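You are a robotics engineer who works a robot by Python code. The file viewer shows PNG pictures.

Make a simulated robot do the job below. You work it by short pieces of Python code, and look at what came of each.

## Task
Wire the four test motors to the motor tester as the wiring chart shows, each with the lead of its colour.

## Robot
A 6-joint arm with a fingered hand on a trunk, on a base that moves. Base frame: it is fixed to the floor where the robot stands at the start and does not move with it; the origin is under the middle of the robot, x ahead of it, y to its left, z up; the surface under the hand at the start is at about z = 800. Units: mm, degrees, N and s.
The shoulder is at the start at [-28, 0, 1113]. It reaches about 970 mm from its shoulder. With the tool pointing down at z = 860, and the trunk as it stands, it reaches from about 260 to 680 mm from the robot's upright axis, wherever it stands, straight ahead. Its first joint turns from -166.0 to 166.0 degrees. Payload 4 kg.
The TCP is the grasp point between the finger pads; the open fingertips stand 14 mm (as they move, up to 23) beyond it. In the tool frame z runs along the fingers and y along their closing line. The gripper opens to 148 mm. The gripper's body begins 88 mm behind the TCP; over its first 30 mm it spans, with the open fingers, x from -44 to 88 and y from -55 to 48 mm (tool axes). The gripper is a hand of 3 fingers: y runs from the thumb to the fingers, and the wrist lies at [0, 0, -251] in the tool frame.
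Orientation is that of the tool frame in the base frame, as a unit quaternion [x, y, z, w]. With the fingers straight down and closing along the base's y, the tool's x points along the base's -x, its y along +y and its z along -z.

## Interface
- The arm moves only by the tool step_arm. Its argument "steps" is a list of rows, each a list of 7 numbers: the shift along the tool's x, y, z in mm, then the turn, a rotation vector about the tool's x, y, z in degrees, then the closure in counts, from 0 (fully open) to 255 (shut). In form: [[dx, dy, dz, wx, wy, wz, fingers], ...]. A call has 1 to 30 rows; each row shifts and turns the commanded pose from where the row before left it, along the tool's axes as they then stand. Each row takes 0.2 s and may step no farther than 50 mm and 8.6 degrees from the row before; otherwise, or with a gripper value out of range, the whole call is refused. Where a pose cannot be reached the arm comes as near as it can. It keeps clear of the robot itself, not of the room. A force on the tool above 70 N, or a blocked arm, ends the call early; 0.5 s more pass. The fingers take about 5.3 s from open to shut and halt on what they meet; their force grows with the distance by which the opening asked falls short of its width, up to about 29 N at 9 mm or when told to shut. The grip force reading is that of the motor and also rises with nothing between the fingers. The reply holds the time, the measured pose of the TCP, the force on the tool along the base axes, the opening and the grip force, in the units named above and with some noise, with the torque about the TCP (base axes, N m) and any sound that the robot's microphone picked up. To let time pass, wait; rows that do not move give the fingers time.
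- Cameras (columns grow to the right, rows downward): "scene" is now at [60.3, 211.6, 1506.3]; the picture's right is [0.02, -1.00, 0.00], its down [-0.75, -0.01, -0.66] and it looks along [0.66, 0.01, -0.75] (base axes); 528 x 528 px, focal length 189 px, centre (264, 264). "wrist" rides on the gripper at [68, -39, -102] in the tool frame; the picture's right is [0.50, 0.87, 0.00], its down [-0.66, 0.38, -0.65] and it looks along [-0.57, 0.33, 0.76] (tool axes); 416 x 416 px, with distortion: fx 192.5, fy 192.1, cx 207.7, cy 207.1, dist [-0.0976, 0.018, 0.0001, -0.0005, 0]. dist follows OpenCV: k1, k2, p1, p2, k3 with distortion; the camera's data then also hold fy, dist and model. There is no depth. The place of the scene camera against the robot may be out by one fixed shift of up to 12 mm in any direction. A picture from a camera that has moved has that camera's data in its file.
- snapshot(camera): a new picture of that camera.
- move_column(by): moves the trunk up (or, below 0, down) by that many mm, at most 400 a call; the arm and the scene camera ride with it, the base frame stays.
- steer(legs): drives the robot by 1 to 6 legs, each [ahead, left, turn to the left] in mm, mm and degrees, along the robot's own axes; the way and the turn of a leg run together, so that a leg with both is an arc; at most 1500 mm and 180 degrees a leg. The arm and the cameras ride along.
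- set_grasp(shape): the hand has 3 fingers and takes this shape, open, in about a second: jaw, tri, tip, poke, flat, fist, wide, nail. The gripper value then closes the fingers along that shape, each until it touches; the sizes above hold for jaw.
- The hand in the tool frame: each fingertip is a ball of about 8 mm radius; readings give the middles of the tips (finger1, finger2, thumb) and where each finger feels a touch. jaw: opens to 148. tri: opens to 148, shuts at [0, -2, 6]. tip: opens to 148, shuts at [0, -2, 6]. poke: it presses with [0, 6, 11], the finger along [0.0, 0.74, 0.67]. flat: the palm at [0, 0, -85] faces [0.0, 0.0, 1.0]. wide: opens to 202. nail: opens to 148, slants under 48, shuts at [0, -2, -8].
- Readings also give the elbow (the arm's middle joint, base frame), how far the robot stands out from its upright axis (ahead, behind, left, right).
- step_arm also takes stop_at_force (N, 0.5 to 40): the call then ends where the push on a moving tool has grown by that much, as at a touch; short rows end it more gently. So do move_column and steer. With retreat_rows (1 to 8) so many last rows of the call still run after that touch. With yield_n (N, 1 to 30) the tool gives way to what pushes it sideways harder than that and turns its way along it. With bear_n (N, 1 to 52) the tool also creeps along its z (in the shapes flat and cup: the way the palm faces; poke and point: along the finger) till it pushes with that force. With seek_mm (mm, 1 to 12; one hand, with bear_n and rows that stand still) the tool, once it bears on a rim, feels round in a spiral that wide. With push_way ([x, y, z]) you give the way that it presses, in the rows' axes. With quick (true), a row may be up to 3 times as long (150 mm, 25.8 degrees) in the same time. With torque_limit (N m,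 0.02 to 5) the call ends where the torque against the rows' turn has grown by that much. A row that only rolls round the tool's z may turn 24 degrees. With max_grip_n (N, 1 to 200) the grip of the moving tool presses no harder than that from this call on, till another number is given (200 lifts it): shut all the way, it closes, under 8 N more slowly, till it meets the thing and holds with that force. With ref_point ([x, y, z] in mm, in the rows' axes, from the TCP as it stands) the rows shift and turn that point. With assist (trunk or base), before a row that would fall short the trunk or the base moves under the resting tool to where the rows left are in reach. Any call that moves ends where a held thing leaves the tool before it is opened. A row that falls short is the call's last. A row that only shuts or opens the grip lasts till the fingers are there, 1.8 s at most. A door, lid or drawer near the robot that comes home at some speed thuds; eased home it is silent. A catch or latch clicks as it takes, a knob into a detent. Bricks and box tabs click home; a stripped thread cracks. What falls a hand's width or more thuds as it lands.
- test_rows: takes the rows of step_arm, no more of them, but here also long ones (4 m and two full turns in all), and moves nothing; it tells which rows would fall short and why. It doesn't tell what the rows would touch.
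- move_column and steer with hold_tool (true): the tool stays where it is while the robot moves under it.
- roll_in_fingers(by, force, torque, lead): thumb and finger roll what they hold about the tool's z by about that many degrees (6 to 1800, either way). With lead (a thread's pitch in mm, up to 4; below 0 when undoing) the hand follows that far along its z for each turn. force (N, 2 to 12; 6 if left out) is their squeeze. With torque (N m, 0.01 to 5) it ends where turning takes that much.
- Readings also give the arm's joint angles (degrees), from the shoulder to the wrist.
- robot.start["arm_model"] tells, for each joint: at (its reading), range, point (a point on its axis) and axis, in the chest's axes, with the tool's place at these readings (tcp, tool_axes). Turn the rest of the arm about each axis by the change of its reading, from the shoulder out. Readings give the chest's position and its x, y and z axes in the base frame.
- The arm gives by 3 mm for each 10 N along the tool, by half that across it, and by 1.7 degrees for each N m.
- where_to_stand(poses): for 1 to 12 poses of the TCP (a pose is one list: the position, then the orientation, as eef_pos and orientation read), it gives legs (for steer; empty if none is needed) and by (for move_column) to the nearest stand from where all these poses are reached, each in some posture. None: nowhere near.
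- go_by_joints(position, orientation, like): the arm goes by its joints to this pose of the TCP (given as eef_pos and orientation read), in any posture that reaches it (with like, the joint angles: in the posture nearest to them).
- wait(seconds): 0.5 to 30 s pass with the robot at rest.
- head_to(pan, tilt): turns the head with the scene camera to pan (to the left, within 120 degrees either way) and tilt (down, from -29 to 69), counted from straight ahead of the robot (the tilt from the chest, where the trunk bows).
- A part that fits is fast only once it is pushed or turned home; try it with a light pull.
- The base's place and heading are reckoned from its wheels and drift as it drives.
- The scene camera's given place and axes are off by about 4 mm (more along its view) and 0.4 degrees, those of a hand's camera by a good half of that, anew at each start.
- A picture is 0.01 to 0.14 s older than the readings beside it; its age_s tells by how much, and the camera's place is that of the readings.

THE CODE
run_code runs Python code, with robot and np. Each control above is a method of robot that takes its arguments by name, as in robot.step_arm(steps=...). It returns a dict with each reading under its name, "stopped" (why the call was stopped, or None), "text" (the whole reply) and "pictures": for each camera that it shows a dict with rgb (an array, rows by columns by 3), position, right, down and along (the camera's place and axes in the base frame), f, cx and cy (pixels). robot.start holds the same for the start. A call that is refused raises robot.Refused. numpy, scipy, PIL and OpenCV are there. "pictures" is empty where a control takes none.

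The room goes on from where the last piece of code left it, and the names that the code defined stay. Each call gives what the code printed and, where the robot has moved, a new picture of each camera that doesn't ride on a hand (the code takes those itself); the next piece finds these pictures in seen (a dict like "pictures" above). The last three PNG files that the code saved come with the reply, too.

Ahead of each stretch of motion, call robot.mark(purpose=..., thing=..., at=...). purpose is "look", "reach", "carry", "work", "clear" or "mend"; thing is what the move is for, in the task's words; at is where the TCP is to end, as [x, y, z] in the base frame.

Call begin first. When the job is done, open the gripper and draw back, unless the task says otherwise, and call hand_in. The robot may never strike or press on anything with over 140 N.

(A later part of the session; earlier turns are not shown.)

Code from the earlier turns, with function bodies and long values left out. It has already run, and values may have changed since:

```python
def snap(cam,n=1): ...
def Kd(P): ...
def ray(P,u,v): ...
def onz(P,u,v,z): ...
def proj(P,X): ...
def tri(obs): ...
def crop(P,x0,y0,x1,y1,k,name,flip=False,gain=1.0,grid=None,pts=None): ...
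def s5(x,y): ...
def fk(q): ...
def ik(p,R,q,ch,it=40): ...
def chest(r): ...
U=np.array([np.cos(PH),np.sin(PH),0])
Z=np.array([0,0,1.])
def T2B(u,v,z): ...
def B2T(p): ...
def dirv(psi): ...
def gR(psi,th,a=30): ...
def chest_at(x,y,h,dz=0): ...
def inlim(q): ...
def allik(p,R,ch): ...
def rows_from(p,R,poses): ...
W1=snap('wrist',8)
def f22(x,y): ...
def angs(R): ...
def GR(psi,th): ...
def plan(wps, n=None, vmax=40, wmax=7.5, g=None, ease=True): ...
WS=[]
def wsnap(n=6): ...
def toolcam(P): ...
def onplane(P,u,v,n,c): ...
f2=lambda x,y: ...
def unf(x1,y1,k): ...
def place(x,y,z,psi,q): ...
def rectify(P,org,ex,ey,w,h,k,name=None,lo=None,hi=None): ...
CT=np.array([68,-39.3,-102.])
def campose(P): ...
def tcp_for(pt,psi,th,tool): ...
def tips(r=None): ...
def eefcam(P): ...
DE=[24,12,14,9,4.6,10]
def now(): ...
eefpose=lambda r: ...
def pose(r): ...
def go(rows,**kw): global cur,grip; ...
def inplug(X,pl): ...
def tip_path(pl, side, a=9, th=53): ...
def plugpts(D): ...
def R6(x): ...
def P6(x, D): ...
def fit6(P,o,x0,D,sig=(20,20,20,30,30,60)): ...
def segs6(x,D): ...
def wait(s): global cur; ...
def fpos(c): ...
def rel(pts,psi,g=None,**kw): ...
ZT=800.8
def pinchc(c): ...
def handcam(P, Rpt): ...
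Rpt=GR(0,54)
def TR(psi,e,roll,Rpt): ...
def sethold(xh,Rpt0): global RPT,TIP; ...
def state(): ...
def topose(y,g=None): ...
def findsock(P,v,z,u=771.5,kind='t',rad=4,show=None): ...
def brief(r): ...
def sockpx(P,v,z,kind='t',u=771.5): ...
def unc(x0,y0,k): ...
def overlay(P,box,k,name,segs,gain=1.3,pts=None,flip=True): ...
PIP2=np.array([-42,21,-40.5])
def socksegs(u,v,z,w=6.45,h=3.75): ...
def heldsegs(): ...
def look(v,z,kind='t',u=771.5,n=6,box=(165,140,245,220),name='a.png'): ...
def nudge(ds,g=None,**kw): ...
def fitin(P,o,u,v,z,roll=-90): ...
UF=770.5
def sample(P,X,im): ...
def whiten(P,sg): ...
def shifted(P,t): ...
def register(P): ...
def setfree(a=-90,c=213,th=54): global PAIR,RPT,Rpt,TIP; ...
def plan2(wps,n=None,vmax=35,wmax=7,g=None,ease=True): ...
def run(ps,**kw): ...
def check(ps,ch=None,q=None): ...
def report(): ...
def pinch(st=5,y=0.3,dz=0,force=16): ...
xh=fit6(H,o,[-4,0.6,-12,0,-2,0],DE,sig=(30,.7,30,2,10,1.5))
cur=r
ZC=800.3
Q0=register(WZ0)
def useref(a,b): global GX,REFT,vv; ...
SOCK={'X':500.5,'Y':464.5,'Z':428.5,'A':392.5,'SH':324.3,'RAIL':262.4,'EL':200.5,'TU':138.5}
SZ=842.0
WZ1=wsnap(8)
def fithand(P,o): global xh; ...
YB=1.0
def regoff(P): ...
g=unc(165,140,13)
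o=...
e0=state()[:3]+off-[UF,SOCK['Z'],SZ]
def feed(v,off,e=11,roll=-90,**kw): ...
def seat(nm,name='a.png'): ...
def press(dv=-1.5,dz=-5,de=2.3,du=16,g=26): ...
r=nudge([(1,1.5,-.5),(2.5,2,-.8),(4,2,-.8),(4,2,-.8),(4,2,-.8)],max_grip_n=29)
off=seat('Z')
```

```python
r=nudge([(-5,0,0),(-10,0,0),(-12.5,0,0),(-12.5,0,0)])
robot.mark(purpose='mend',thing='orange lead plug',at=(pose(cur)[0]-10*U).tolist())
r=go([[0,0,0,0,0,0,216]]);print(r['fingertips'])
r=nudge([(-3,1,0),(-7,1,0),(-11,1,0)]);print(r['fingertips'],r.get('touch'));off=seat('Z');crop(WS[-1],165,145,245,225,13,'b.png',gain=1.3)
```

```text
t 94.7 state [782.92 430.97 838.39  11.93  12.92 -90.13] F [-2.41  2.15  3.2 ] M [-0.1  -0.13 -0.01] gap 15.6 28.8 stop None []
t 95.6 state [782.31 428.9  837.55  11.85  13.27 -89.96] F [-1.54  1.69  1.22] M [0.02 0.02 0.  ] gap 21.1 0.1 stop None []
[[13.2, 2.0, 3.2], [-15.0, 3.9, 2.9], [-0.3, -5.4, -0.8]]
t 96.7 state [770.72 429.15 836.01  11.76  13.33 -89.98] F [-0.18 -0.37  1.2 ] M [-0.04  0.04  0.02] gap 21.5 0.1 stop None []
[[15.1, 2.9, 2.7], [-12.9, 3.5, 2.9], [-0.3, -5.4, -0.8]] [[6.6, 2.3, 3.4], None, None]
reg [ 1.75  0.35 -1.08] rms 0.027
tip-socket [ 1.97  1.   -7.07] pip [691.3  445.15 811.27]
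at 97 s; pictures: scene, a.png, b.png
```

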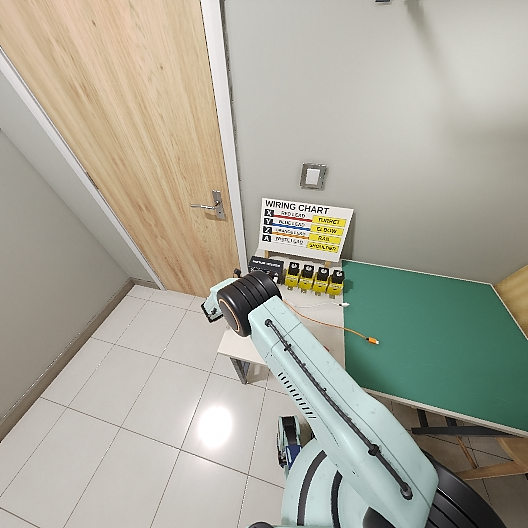

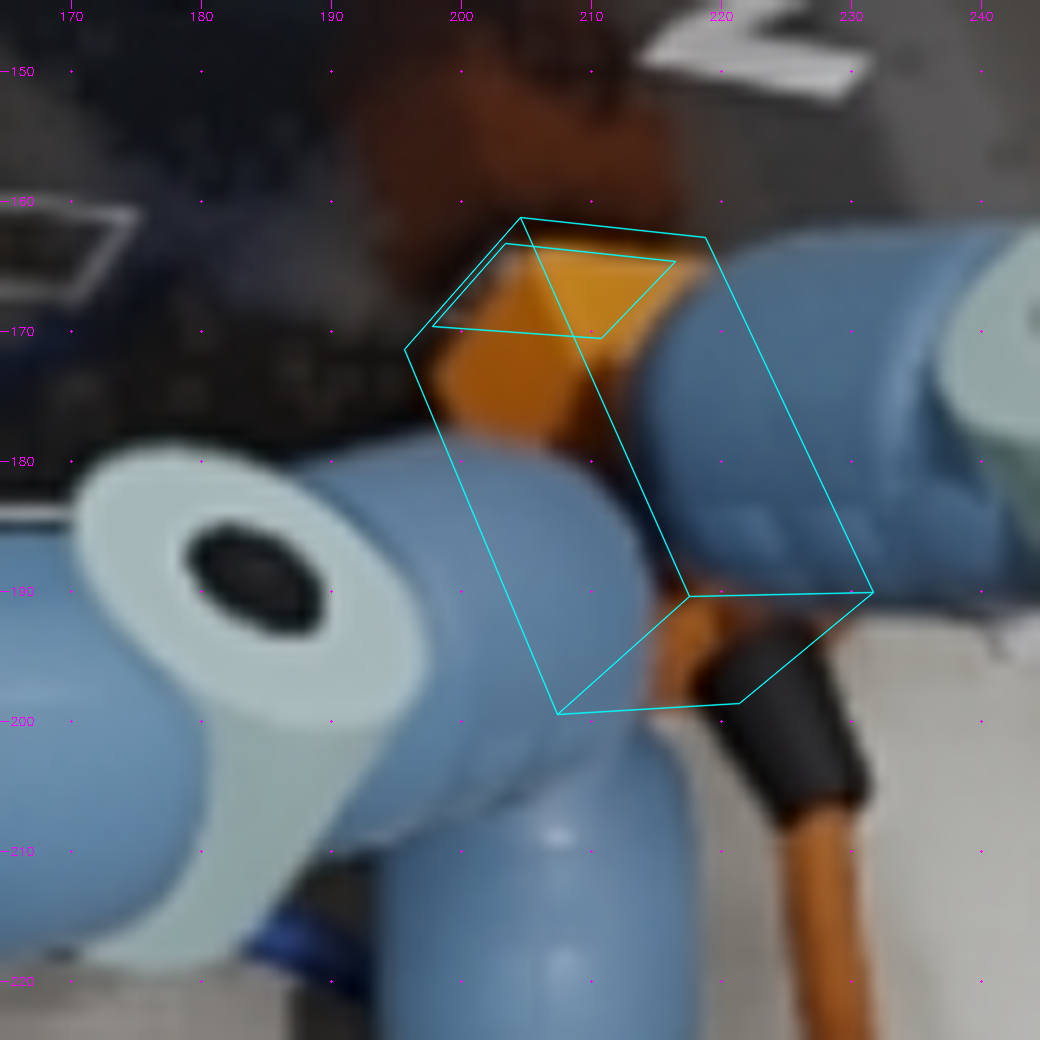

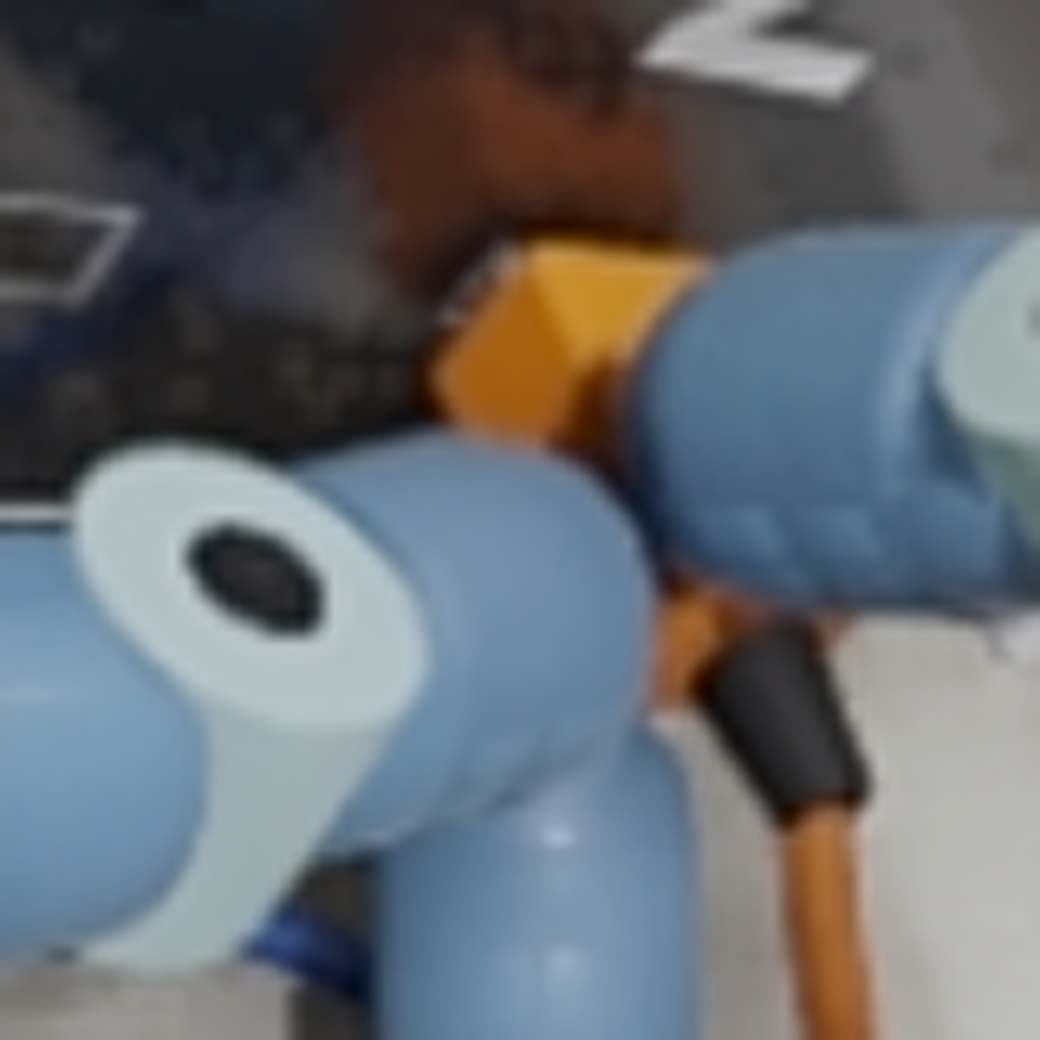

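```python
print([B2T(t)+off-[UF,SOCK['Z'],SZ] for t in tips()])
r=nudge([(-2,-1.5,1.2),(-2.5,-2,1.5)]);r=go([[0,0,0,0,0,0,255]],max_grip_n=26);print([B2T(t)+off-[UF,SOCK['Z'],SZ] for t in tips()],r.get('touch'))
robot.mark(purpose='work',thing='orange lead plug into tester socket Z',at=(pose(cur)[0]+6*U).tolist())
r=nudge([(3,0,0),(6,0,0),(9,0,0),(12,0,0),(12,0,0),(12,0,0)]);print(r['fingertips'],r.get('touch'));off=seat('Z')
```

```text
[array([-20.14,   5.78,  13.39]), array([-26.4 ,   6.49, -13.89]), array([-21.82,  15.36,  -1.56])]
t 97.6 state [770.15 429.33 837.27  11.86  13.28 -89.98] F [ 0.85  0.64 -0.1 ] M [ 0.02 -0.02 -0.02] gap 21.0 0.0 stop None []
t 98.9 state [769.29 428.05 837.37  11.71  13.32 -90.13] F [-0.18 -0.18  0.42] M [-0.06  0.01 -0.02] gap 14.8 25.9 stop None []
[array([-21.11,   3.78,  10.38]), array([-25.53,   5.35, -11.12]), array([-21.02,  14.16,  -1.36])] [[6.6, 3.0, 7.7], [-6.9, 1.9, 5.4], [0.1, -2.9, 3.6]]
t 100.4 state [775.31 429.7  839.33  11.61  13.13 -90.27] F [-17.3    0.91   1.57] M [-0.14 -0.07 -0.07] gap 15.1 25.8 stop None []
[[10.3, 2.0, 3.9], [-11.0, 2.4, 4.5], [0.5, -2.9, -1.5]] [[6.3, 2.9, 8.4], [-6.4, 2.3, 2.8], [1.2, 1.0, 2.1]]
reg [ 0.87 -0.14 -1.62] rms 0.029
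tip-socket [ 5.68  1.06 -4.29] pip [696.   445.7  814.24]
at 100 s; pictures: scene, a.png
```

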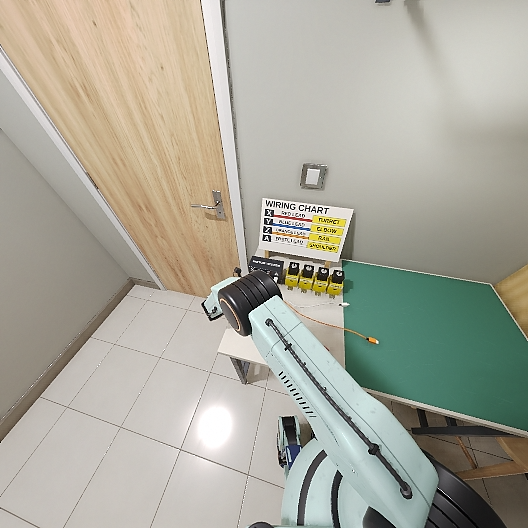

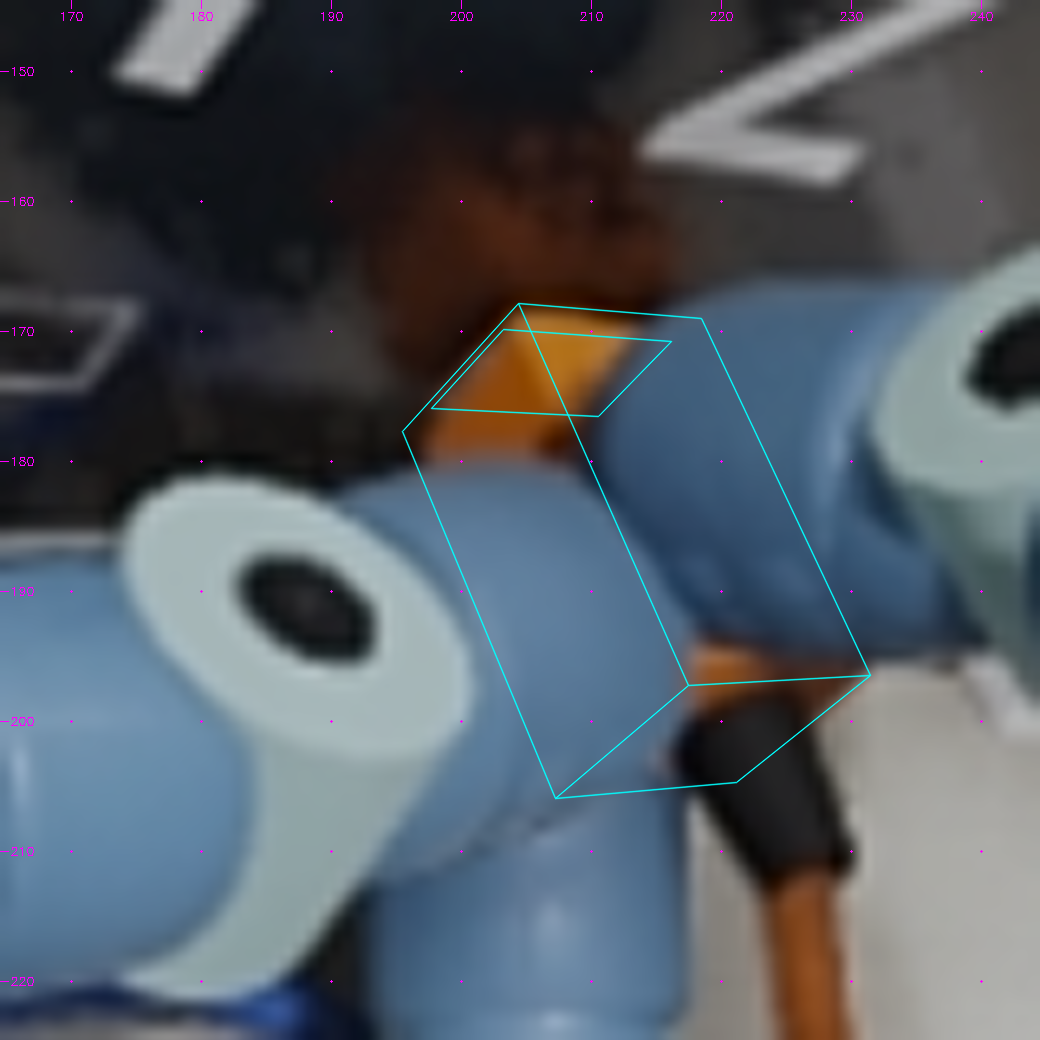

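```python
r=nudge([(2,-.5,-.5),(4,-1,-1),(4,-1,-1),(4,-1,-1)],max_grip_n=29);print(r['fingertips'],r.get('touch'));off=seat('Z')
```

```text
t 101.3 state [778.74 429.37 839.1   11.77  13.06 -90.25] F [-18.6    3.17   4.06] M [-0.14 -0.11 -0.11] gap 15.2 29.0 stop None ['heard: snap']
[[9.9, 3.1, 3.8], [-10.7, 2.2, 3.4], [-0.3, -1.7, -2.5]] [[6.4, 4.0, 7.2], [-7.4, 2.9, 2.8], [-0.9, 0.4, 3.2]]
reg [-0.89 -0.05 -1.34] rms 0.028
tip-socket [ 7.35  0.81 -4.24] pip [699.42 445.16 813.91]
at 101 s; pictures: scene, a.png
```

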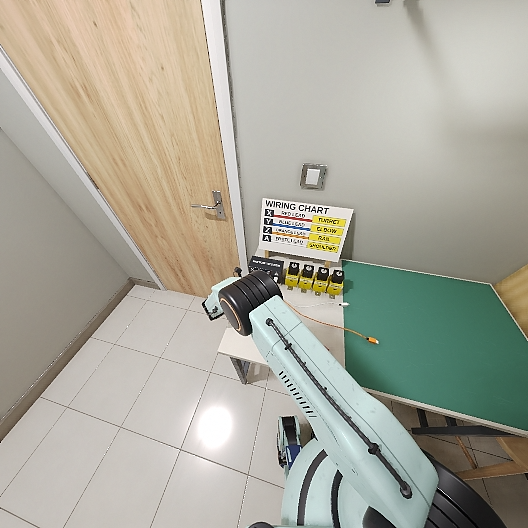

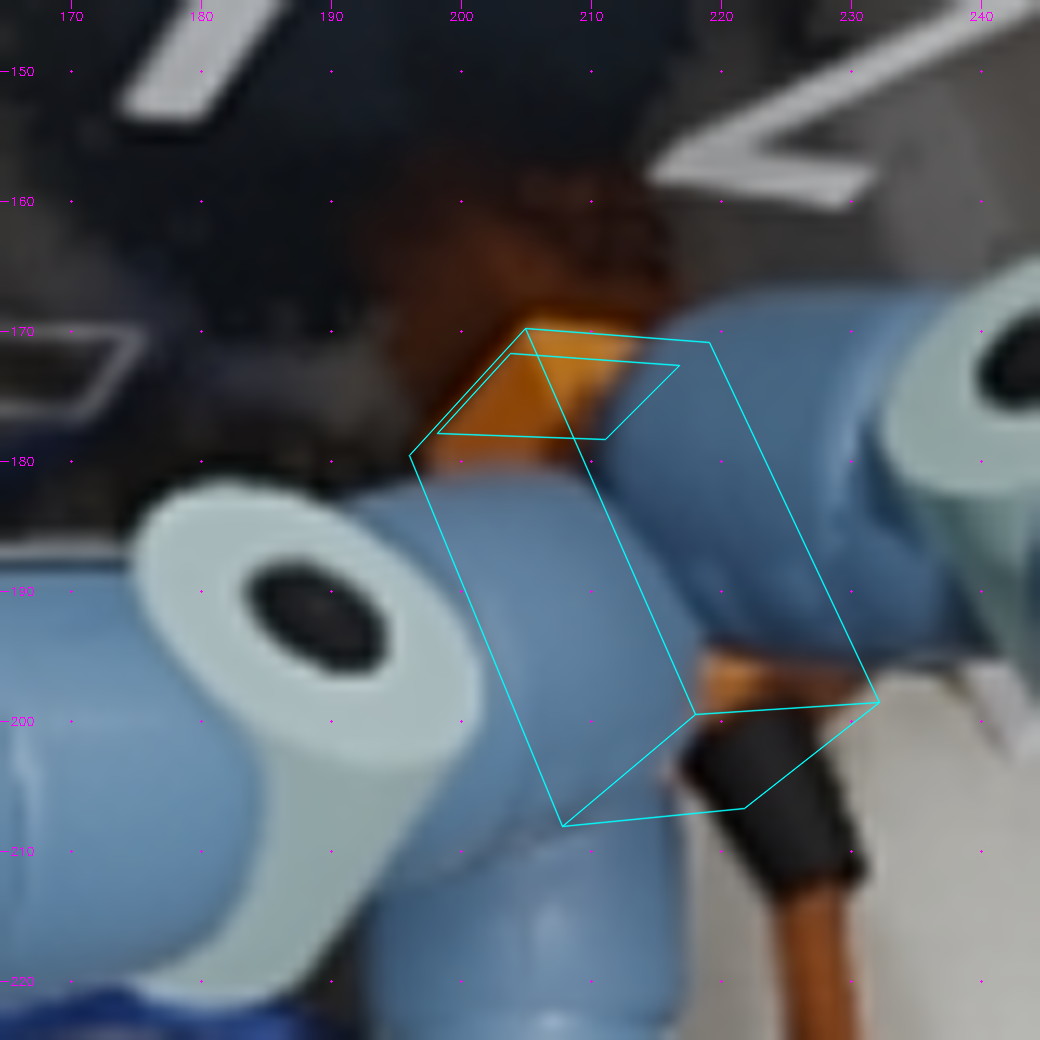

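```python
def pulltest(side=1):
    f=-B2T(cur.get('mean force') or cur['force'])[0];d=(f+4)*.5
    return nudge([(-d*.35,.5*side,0),(-d*.7,side,0),(-d,1.5*side,0),(-d,1.5*side,0),(-d,1.5*side,0)])
def release(thing,side=1):
    p=pose(cur)[0];robot.mark(purpose='clear',thing=thing,at=(p+T2B(-26,36*side,26)).tolist())
    go([[0,0,0,0,0,0,213]])
    return nudge([(0,4*side,0,0,1),(-5,13*side,1,0,2),(-14,25*side,9,0,4),(-24,34*side,24,0,6)])
r=pulltest();r=release('orange lead plug')
P4=wsnap(6);overlay(register(P4),(140,120,260,240),8,'a.png',segs6([*T2B(UF-24,SOCK['Z'],SZ),12,0,-90],DE)[:9],flip=False)
g=f22
o={k:g(*v) for k,v in {'tRR':(706,297),'tRL':(848,303),'tFR':(673,620),'tFL':(810,632),'mR':(697,770),'mL':(762,774),'rel':(803,175)}.items()}
bR=fit6(W1,o,[440,408,ZC+7,-131,0,0],DE,sig=(30,30,.3,30,.3,.3))
o={k:g(*v) for k,v in {'tRR':(205,240),'tRL':(354,245),'tFR':(160,550),'tFL':(299,567),'mR':(178,710),'mL':(240,714),'rel':(325,122)}.items()}
bL=fit6(W1,o,[410,435,ZC+7,-131,0,0],DE,sig=(30,30,.3,30,.3,.3));print(B2T(bR[:3]),B2T(bL[:3]))
overlay(Q0,(250,300,310,360),10,'b.png',segs6(bR,DE),flip=False)
setfree();pl=np.array([bR[0],bR[1],ZT,bR[3]])
ps=plan2([[685,450,915,0,12,-60],[600,380,915,-55,4,-15],[530,325,870,-115,0,0],[*B2T(place(*pl,(1,0,22))),pl[3],0,0]],g=213,wmax=8.2,vmax=30);check(ps)
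for p,R,_ in ps[::3]: print(B2T(p),B2T(p-251*R[:,2]),B2T(p+R@CT),B2T(p+R@PIP2))
```

```text
t 102.5 state [775.61 429.1  838.5   12.03  13.04 -90.12] F [2.95 0.42 2.43] M [-0.08 -0.1   0.02] gap 14.1 29.3 stop None []
t 104.2 state [775.51 429.13 838.48  12.04  13.05 -90.11] F [0.23 0.19 0.17] M [0.   0.02 0.01] gap 21.8 0.1 stop None []
t 105.5 state [749.89 462.35 861.96  12.11  19.06 -89.65] F [ 0.45 -0.3  -0.4 ] M [0.02 0.05 0.  ] gap 25.2 0.0 stop None []
reg [ 0.77 -0.92 -2.79] rms 0.040
fit [ 441.27  408.18  807.27 -130.6    -0.02    0.01] sd [0.31 0.29 0.3  0.86 0.3  0.3 ] maxres 0.6236027107940458
fit [ 411.22  434.2   807.27 -130.55   -0.03    0.02] sd [0.31 0.3  0.3  0.88 0.3  0.3 ] maxres 0.7233295770172816
[516.49 307.52 807.27] [492.51 339.21 807.27]
n 26 qmin [ -46.   46.   76.  -81.   82. -131.] qmax [-23.  63.  87.  -4.  92.   1.] dq 7.0 step 22.7 7.86
[721.82 471.17 875.77] [527.49 610.33 952.39] [685.38 553.69 967.61] [666.01 480.29 850.33]
[700.23 464.28 912.81] [ 533.59  621.15 1015.89] [ 672.67  526.36 1022.17] [650.92 492.79 888.31]
[675.11 449.37 921.91] [ 541.91  619.17 1050.06] [ 648.09  488.71 1041.47] [639.63 496.26 902.22]
[650.14 425.17 924.08] [ 548.94  602.32 1070.29] [ 613.08  448.63 1045.12] [633.97 483.7  911.5 ]
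[623.35 397.13 925.45] [ 554.83  582.07 1080.7 ] [ 571.2   419.19 1041.06] [629.38 458.63 920.32]
[593.64 371.52 925.25] [ 570.18  566.97 1080.98] [ 533.77  409.79 1032.6 ] [622.05 426.64 925.64]
[564.5  351.54 914.22] [ 597.71  548.63 1066.05] [ 510.76  414.59 1012.75] [611.41 391.87 918.56]
[537.55 331.66 891.61] [ 636.83  508.48 1039.53] [507.38 416.18 983.91] [596.2  350.68 898.24]
[516.9  309.16 843.54] [672.44 439.71 991.08] [518.69 399.45 935.29] [578.45 305.99 850.36]
at 105 s; pictures: scene, a.png, b.png
```

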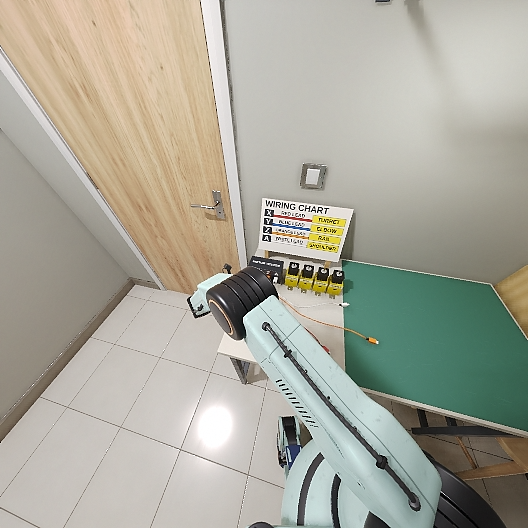

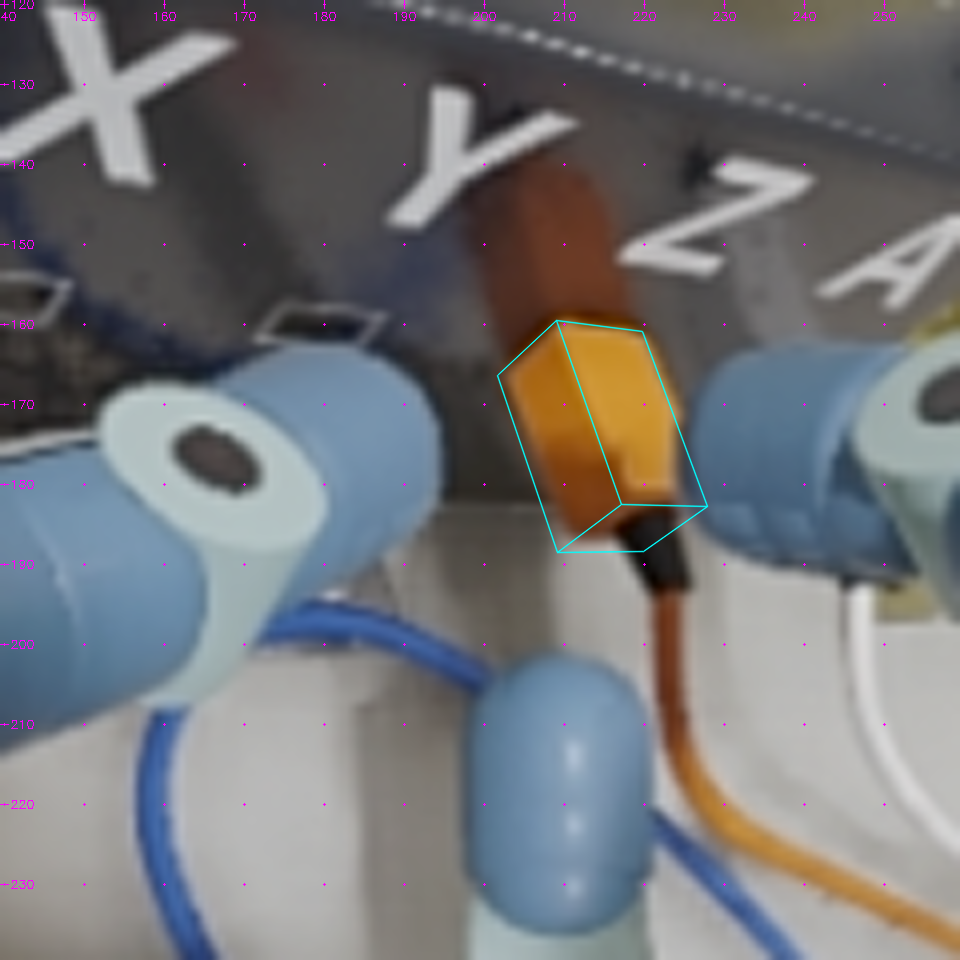

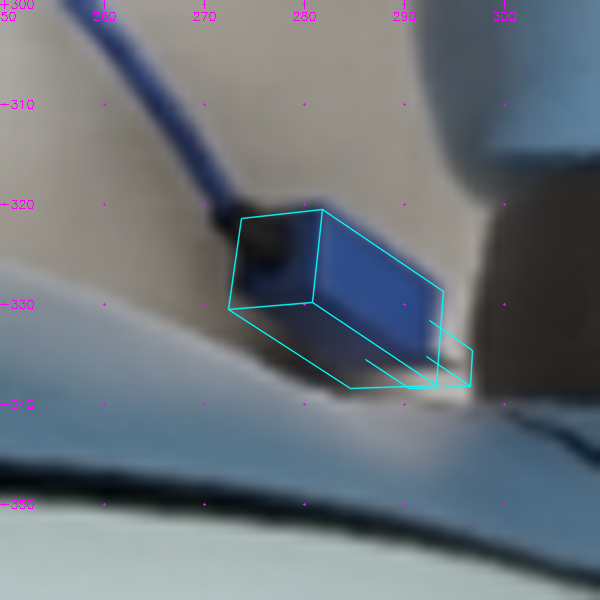

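```python
robot.mark(purpose='reach',thing='blue lead plug',at=place(*pl,(3,0,20)).tolist())
r=run(ps);report()
Wc=wsnap(4);overlay(Wc,(180,150,265,235),12,'a.png',segs6([*pl[:2],ZC+7,pl[3],0,0],DE));crop(Wc,0,0,416,416,2,'b.png',flip=True)
```

```text
t 111.1 state [ 515.32  307.81  822.29 -130.72   -0.42   -0.03] F [-1.01  0.52 -1.1 ] M [-0.02  0.02  0.02] gap 25.2 0.0 stop None []
tips [[0.5, -18.1, 20.9], [1.2, 15.6, 21.7], [19.7, -0.7, 46.8]] F [ 0.5 -1.  -1.1]
at 111 s; pictures: scene, a.png, b.png
```

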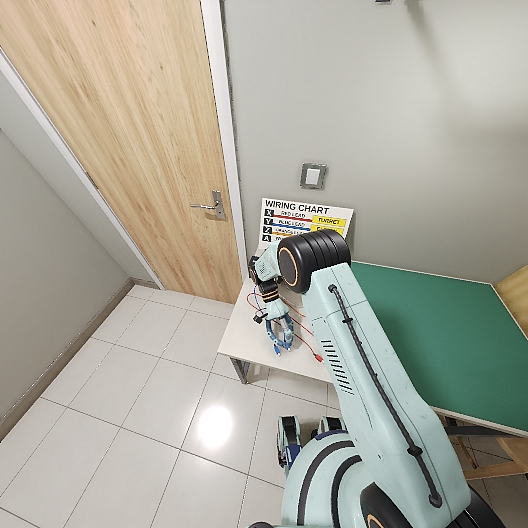

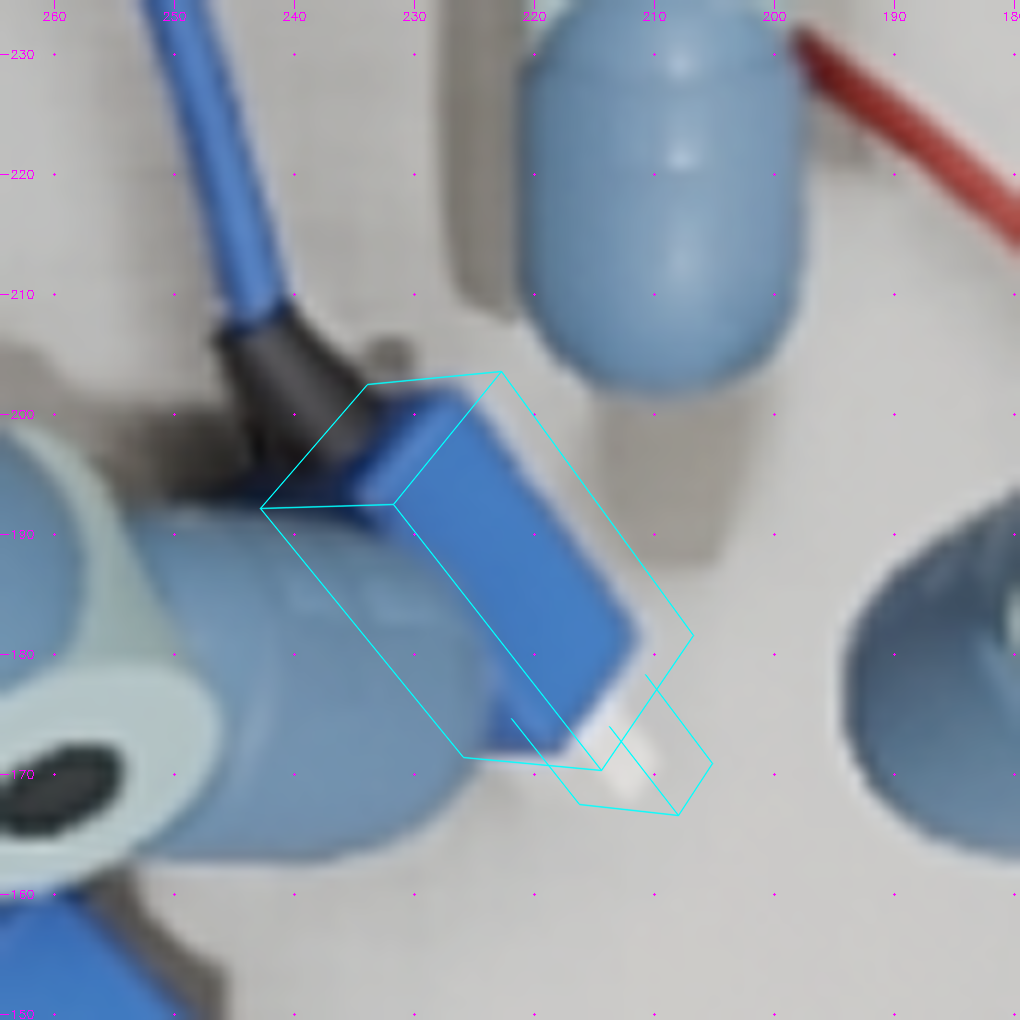

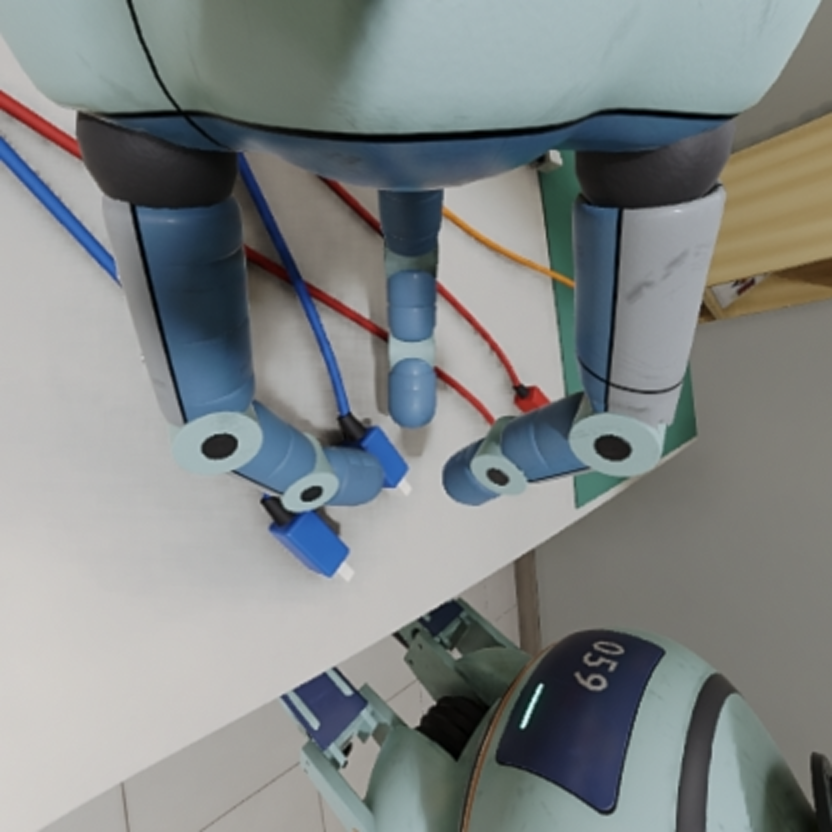

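```python
g=unf(265,235,12);o={k:g(*v) for k,v in {'tRL':(458,385),'tRR':(350,500),'tFL':(648,635),'tFR':(555,760),'mL':(662,762),'mR':(632,802),'rel':(254,318)}.items()}
x=fit6(Wc,o,[*pl[:2],ZC+7,pl[3],0,0],DE,sig=(30,30,30,30,.5,.5))
print('stereo',tri([(Wc,*o['tRL']),(Q0,281.7,319.6)]),tri([(Wc,*o['rel']),(Q0,272.4,321.0)]),tri([(Wc,*o['rel']),(W1,*f22(803,175))]))
x=fit6(Wc,o,[*pl[:2],ZC+6.3,pl[3],0,0],DE,sig=(30,30,.3,30,.3,.3));print(inplug(x[:3],pl))
```

```text
fit [ 441.64  406.82  801.41 -131.39   -0.07    0.09] sd [0.17 0.9  1.07 0.52 0.47 0.48] maxres 0.8693570486777276
stereo (array([445.78, 405.32, 813.63]), [array([-2. ,  1.2]), array([-0.8,  1.1])]) (array([448.26, 418.84, 810.04]), [array([-1.7,  1.2]), array([-0.6,  1. ])]) (array([448.17, 415.76, 803.44]), [array([-0. , -0.3]), array([-0.1,  0.1])])
fit [ 441.31  410.75  806.13 -130.75    0.46    0.02] sd [0.14 0.29 0.29 0.45 0.28 0.3 ] maxres 1.4883854461323267
[-1.98 -1.64  5.33]
at 111 s; pictures: none, as the robot has not moved
```

```python
pl=np.array([x[0],x[1]-1,ZT,-131.])
def pinch(st=2,y=0,force=16):
    s=state();psi=pl[3]+360*round((s[3]-pl[3])/360)
    ps=[topose([*B2T(place(*pl,(st,y,z))),psi,0,0],c) for z,c in[(17,213),(13,213),(10.5,217),(8.5,217),(7,217),(5.5,217),(4,217)]]
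    check(ps);r=run(ps,stop_at_force=2.5);report()
    r=nudge([(0,0,0),(0,0,0)],g=255,max_grip_n=force);report();print(r['fingertips']);return r
r=pinch()
Wc=wsnap(4);overlay(Wc,(175,145,250,220),14,'a.png',[])
```

```text
n 7 qmin [-22.  55.  86.  -4.  84.   1.] qmax [-22.  56.  87.  -4.  85.   1.] dq 1.0 step 4.5 0.51
t 113.2 state [ 515.1   308.09  806.04 -131.14    0.08    0.19] F [-0.75 -0.66  2.  ] M [ 0.04 -0.01 -0.01] gap 20.9 0.0 stop stopped in row 7: the force on the tool changed by as much as was asked; the commanded pose now lies on the row's line, as far along as the tool got []
tips [[2.8, -16.4, 5.7], [2.4, 15.3, 5.9], [19.5, -1.0, 28.0]] F [1.  0.1 2. ]
  touch 0 [  3.4 -19.2  -2.8] rel [ 0.6 -2.8 -8.5]
  touch 1 [ 3.  19.1 -2.7] rel [ 0.6  3.8 -8.6]
t 114.9 state [ 515.11  308.18  805.73 -131.15    0.03    0.23] F [ 0.05 -0.03  0.97] M [-0.03 -0.   -0.02] gap 3.7 10.8 stop None []
tips [[5.1, -11.7, 8.8], [5.8, 11.3, 8.7], [11.3, -0.5, 18.3]] F [-0.3  0.3  0.8]
  touch 0 [ 5.  -6.6  8.7] rel [-0.   5.1 -0.1]
  touch 1 [5.8 5.8 9.3] rel [ 0.  -5.5  0.6]
  touch 2 [10.6 -0.4 12.7] rel [-0.7  0.1 -5.6]
[[11.3, 5.1, 5.9], [-11.7, 4.8, 6.5], [0.1, -6.2, 5.3]]
at 115 s; pictures: scene, a.png
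```

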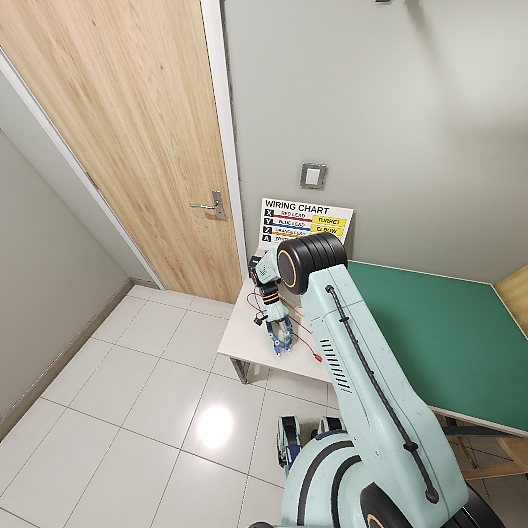

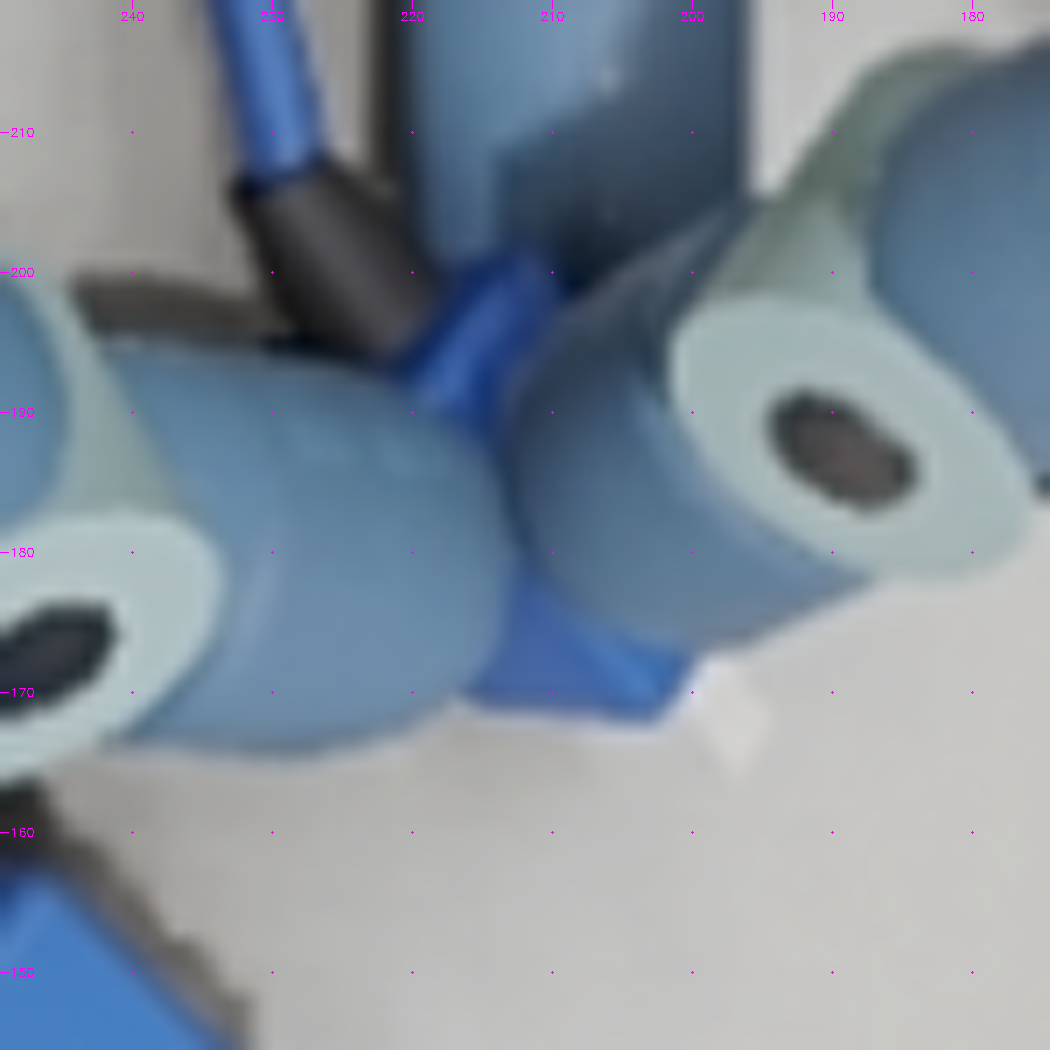

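```python
robot.mark(purpose='carry',thing='blue lead plug to tester socket Y',at=T2B(742,474,848).tolist())
r=nudge([(0,0,4),(0,0,12),(0,0,26),(0,0,42,3)],max_grip_n=22);print(r['fingertips'],r.get('touch'))
Wc=wsnap(4);overlay(Wc,(175,145,250,220),14,'a.png',[],gain=1.0)
```

```text
t 116.2 state [ 515.01  307.04  847.88 -127.97    0.36    0.21] F [0.57 0.29 0.2 ] M [0.01 0.01 0.01] gap 3.3 21.0 stop None []
[[11.3, 5.1, 5.9], [-11.2, 4.8, 6.4], [0.0, -4.4, 4.2]] [[5.9, 5.4, 6.2], [-6.4, 4.4, 5.6], [0.0, 1.4, 6.8]]
at 116 s; pictures: scene, a.png
```

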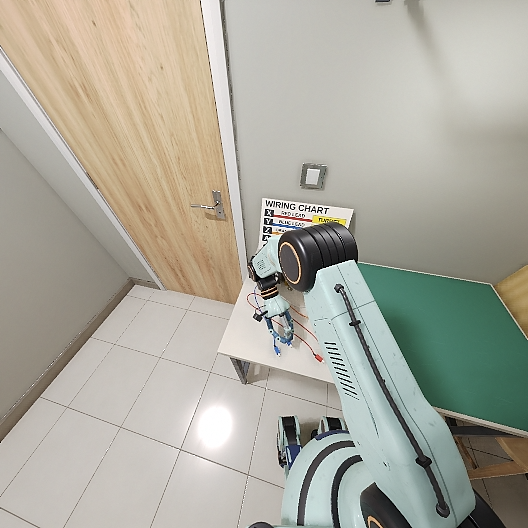

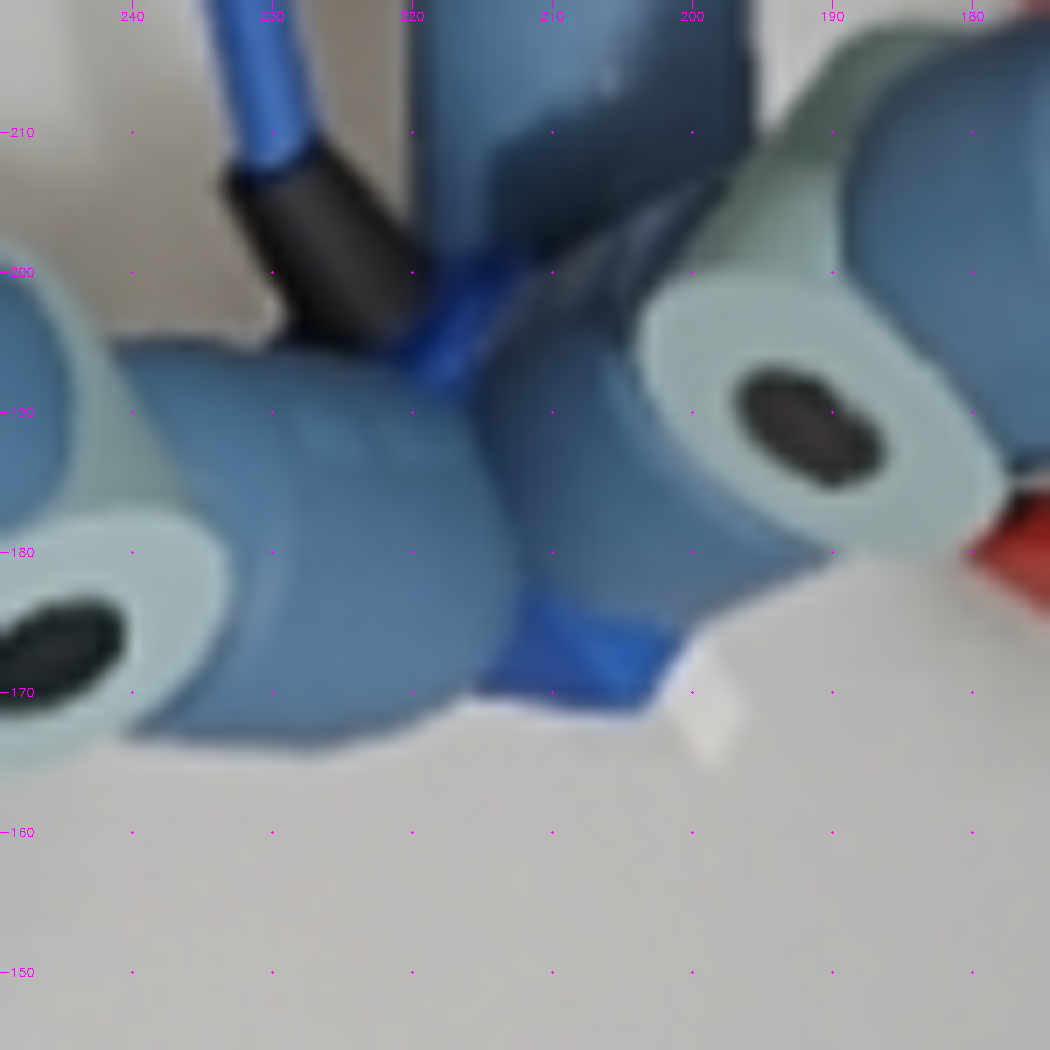

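```python
g=unf(250,220,14);o={k:g(*v) for k,v in {'tRL':(508,243),'tFR':(637,718),'mR':(713,775),'mL':(750,712),'rel':(272,158)}.items()}
fithand(Wc,o);print(TIP,state())
ps=plan2([[505,275,940,-95,0,0],[570,330,985,-40,4,-10],[660,440,940,5,11,-70],[725,464,875,12,12,-90]],wmax=7.5,vmax=30);check(ps)
for p,R,_ in ps[::4]: print(B2T(p),B2T(p-251*R[:,2]),B2T(p+R@CT))
r=run(ps,max_grip_n=18);print(r['fingertips'],r.get('touch'))
Wc=wsnap(4);crop(Wc,0,0,416,416,2,'b.png',grid=20);crop(Wc,165,140,245,220,13,'a.png',grid=10,gain=1.2)
```

```text
fit [ -2.57  -0.96 -13.3    0.73   3.42  -0.49] sd [0.28 0.2  0.42 0.52 0.73 1.09] maxres 1.0927685332370345
[ 0.54 -5.5  33.54] [ 490.37  287.03  843.87 -127.22    3.78   -0.27]
n 28 qmin [ -53.   29.   79.  -85.   79. -126.] qmax [-25.  65. 108.  -7.  93.  -0.] dq 7.0 step 30.2 7.49
[513.62 305.15 868.8 ] [ 662.79  443.35 1015.93] [511.14 395.86 960.1 ]
[514.66 304.26 950.23] [ 585.31  503.53 1085.5 ] [ 471.93  388.52 1037.68]
[527.47 323.26 984.59] [ 496.88  529.49 1124.36] [ 453.13  374.   1076.63]
[ 555.09  357.1  1000.25] [ 448.34  529.85 1147.78] [ 478.63  370.34 1102.97]
[580.7  395.88 991.62] [ 444.94  551.75 1134.01] [ 527.63  407.27 1108.35]
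[605.93 433.58 971.05] [ 446.26  589.97 1085.28] [ 568.39  474.   1087.37]
[654.53 466.25 926.83] [461.   611.28 994.01] [ 611.52  541.18 1022.27]
t 122.3 state [724.51 463.03 874.88  12.    12.08 -90.25] F [0.18 0.37 1.2 ] M [-0.   -0.01  0.  ] gap 2.9 18.0 stop None []
[[11.3, 5.1, 5.9], [-11.2, 4.8, 6.4], [0.0, -4.4, 4.2]] [[5.9, 5.1, 5.5], [-5.7, 4.8, 5.8], [-0.6, 1.1, 7.7]]
at 122 s; pictures: scene, b.png, a.png
```

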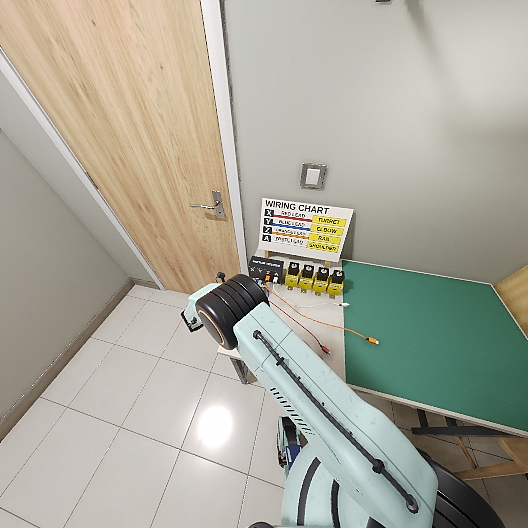

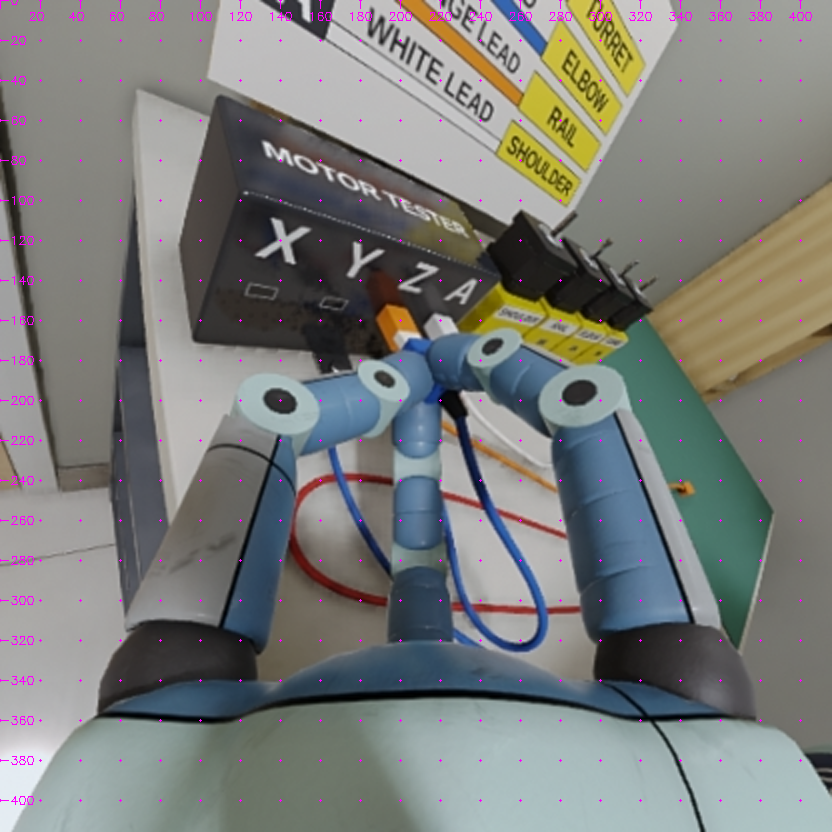

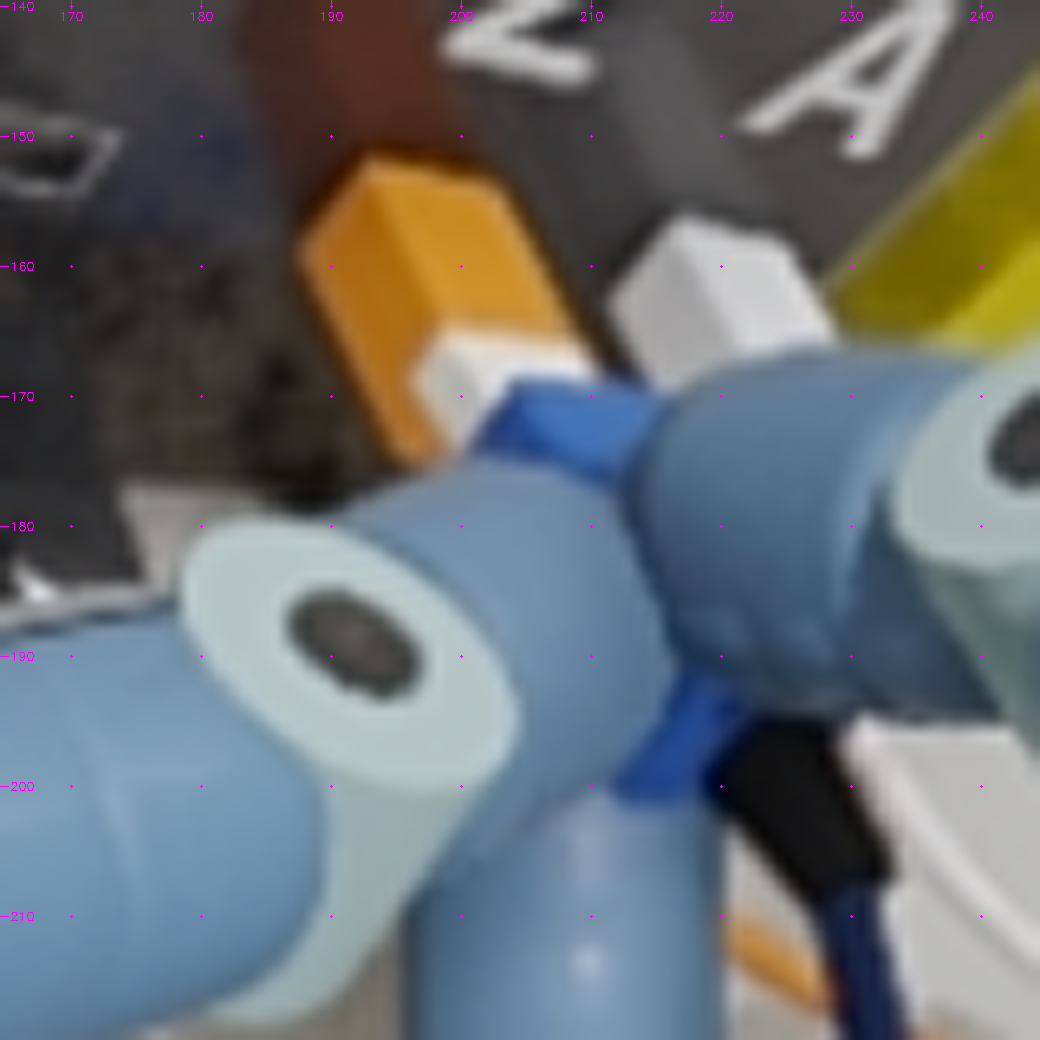

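```python
g=unc(165,140,13);o={k:g(*v) for k,v in {'tRL':(622,810),'tFR':(513,376),'nR':(580,338),'mR':(445,324),'mL':(408,382),'rel':(858,890)}.items()}
fithand(Wc,o);off=regoff(Wc)
print('cross',B2T(onz(Wc,170,239,805)),'blueL',[B2T(onz(Wc,*uv,804)) for uv in[(166,225),(178,258),(194,285)]],'red',[B2T(onz(Wc,*uv,802)) for uv in[(195,241),(155,245),(146,262)]],'blueR',[B2T(onz(Wc,*uv,804)) for uv in[(222,250),(228,290)]])
ps=plan2([[763,SOCK['Y'],843,12,12,-90]],vmax=12);check(ps);r=run(ps);print(r['fingertips'],r.get('touch'))
P=wsnap(6);off=regoff(P);print(state()[:3]+off-[UF,SOCK['Y'],SZ],'pip',B2T(pose(cur)[0]+pose(cur)[1]@PIP2))
overlay(P,(165,140,245,220),13,'a.png',heldsegs(),flip=False,gain=1.2);crop(P,0,0,416,416,2,'b.png',grid=20)
```

```text
fit [ -2.55  -1.   -13.22   1.19   4.58  -0.97] sd [0.28 0.2  0.41 0.45 0.6  0.97] maxres 1.0696951387144509
reg [ 1.2  -0.58 -0.73] rms 0.023
cross [692.45 466.9  805.  ] blueL [array([707.76, 465.75, 804.  ]), array([673.02, 464.37, 804.  ]), array([645.01, 457.23, 804.  ])] red [array([686.53, 436.47, 802.  ]), array([690.09, 482.18, 802.  ]), array([676.66, 494.73, 802.  ])] blueR [array([669.37, 405.76, 804.  ]), array([627.88, 419.81, 804.  ])]
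n 7 qmin [ -48.   65.   72.  -89.   86. -127.] qmax [ -45.   71.   79.  -86.   88. -126.] dq 2.0 step 9.7 0.29
t 124.0 state [764.06 463.82 843.22  12.1   11.88 -89.72] F [-0.47  0.2   0.8 ] M [-0.01  0.04  0.01] gap 2.9 17.9 stop None []
[[11.3, 5.1, 5.9], [-11.2, 4.8, 6.4], [0.0, -4.4, 4.2]] [[6.6, 4.8, 5.8], [-6.0, 4.9, 5.7], [0.1, 1.1, 7.6]]
reg [-0.2   0.57 -0.49] rms 0.036
[-6.64 -0.12  0.73] pip [680.57 481.26 816.32]
at 124 s; pictures: scene, a.png, b.png
```

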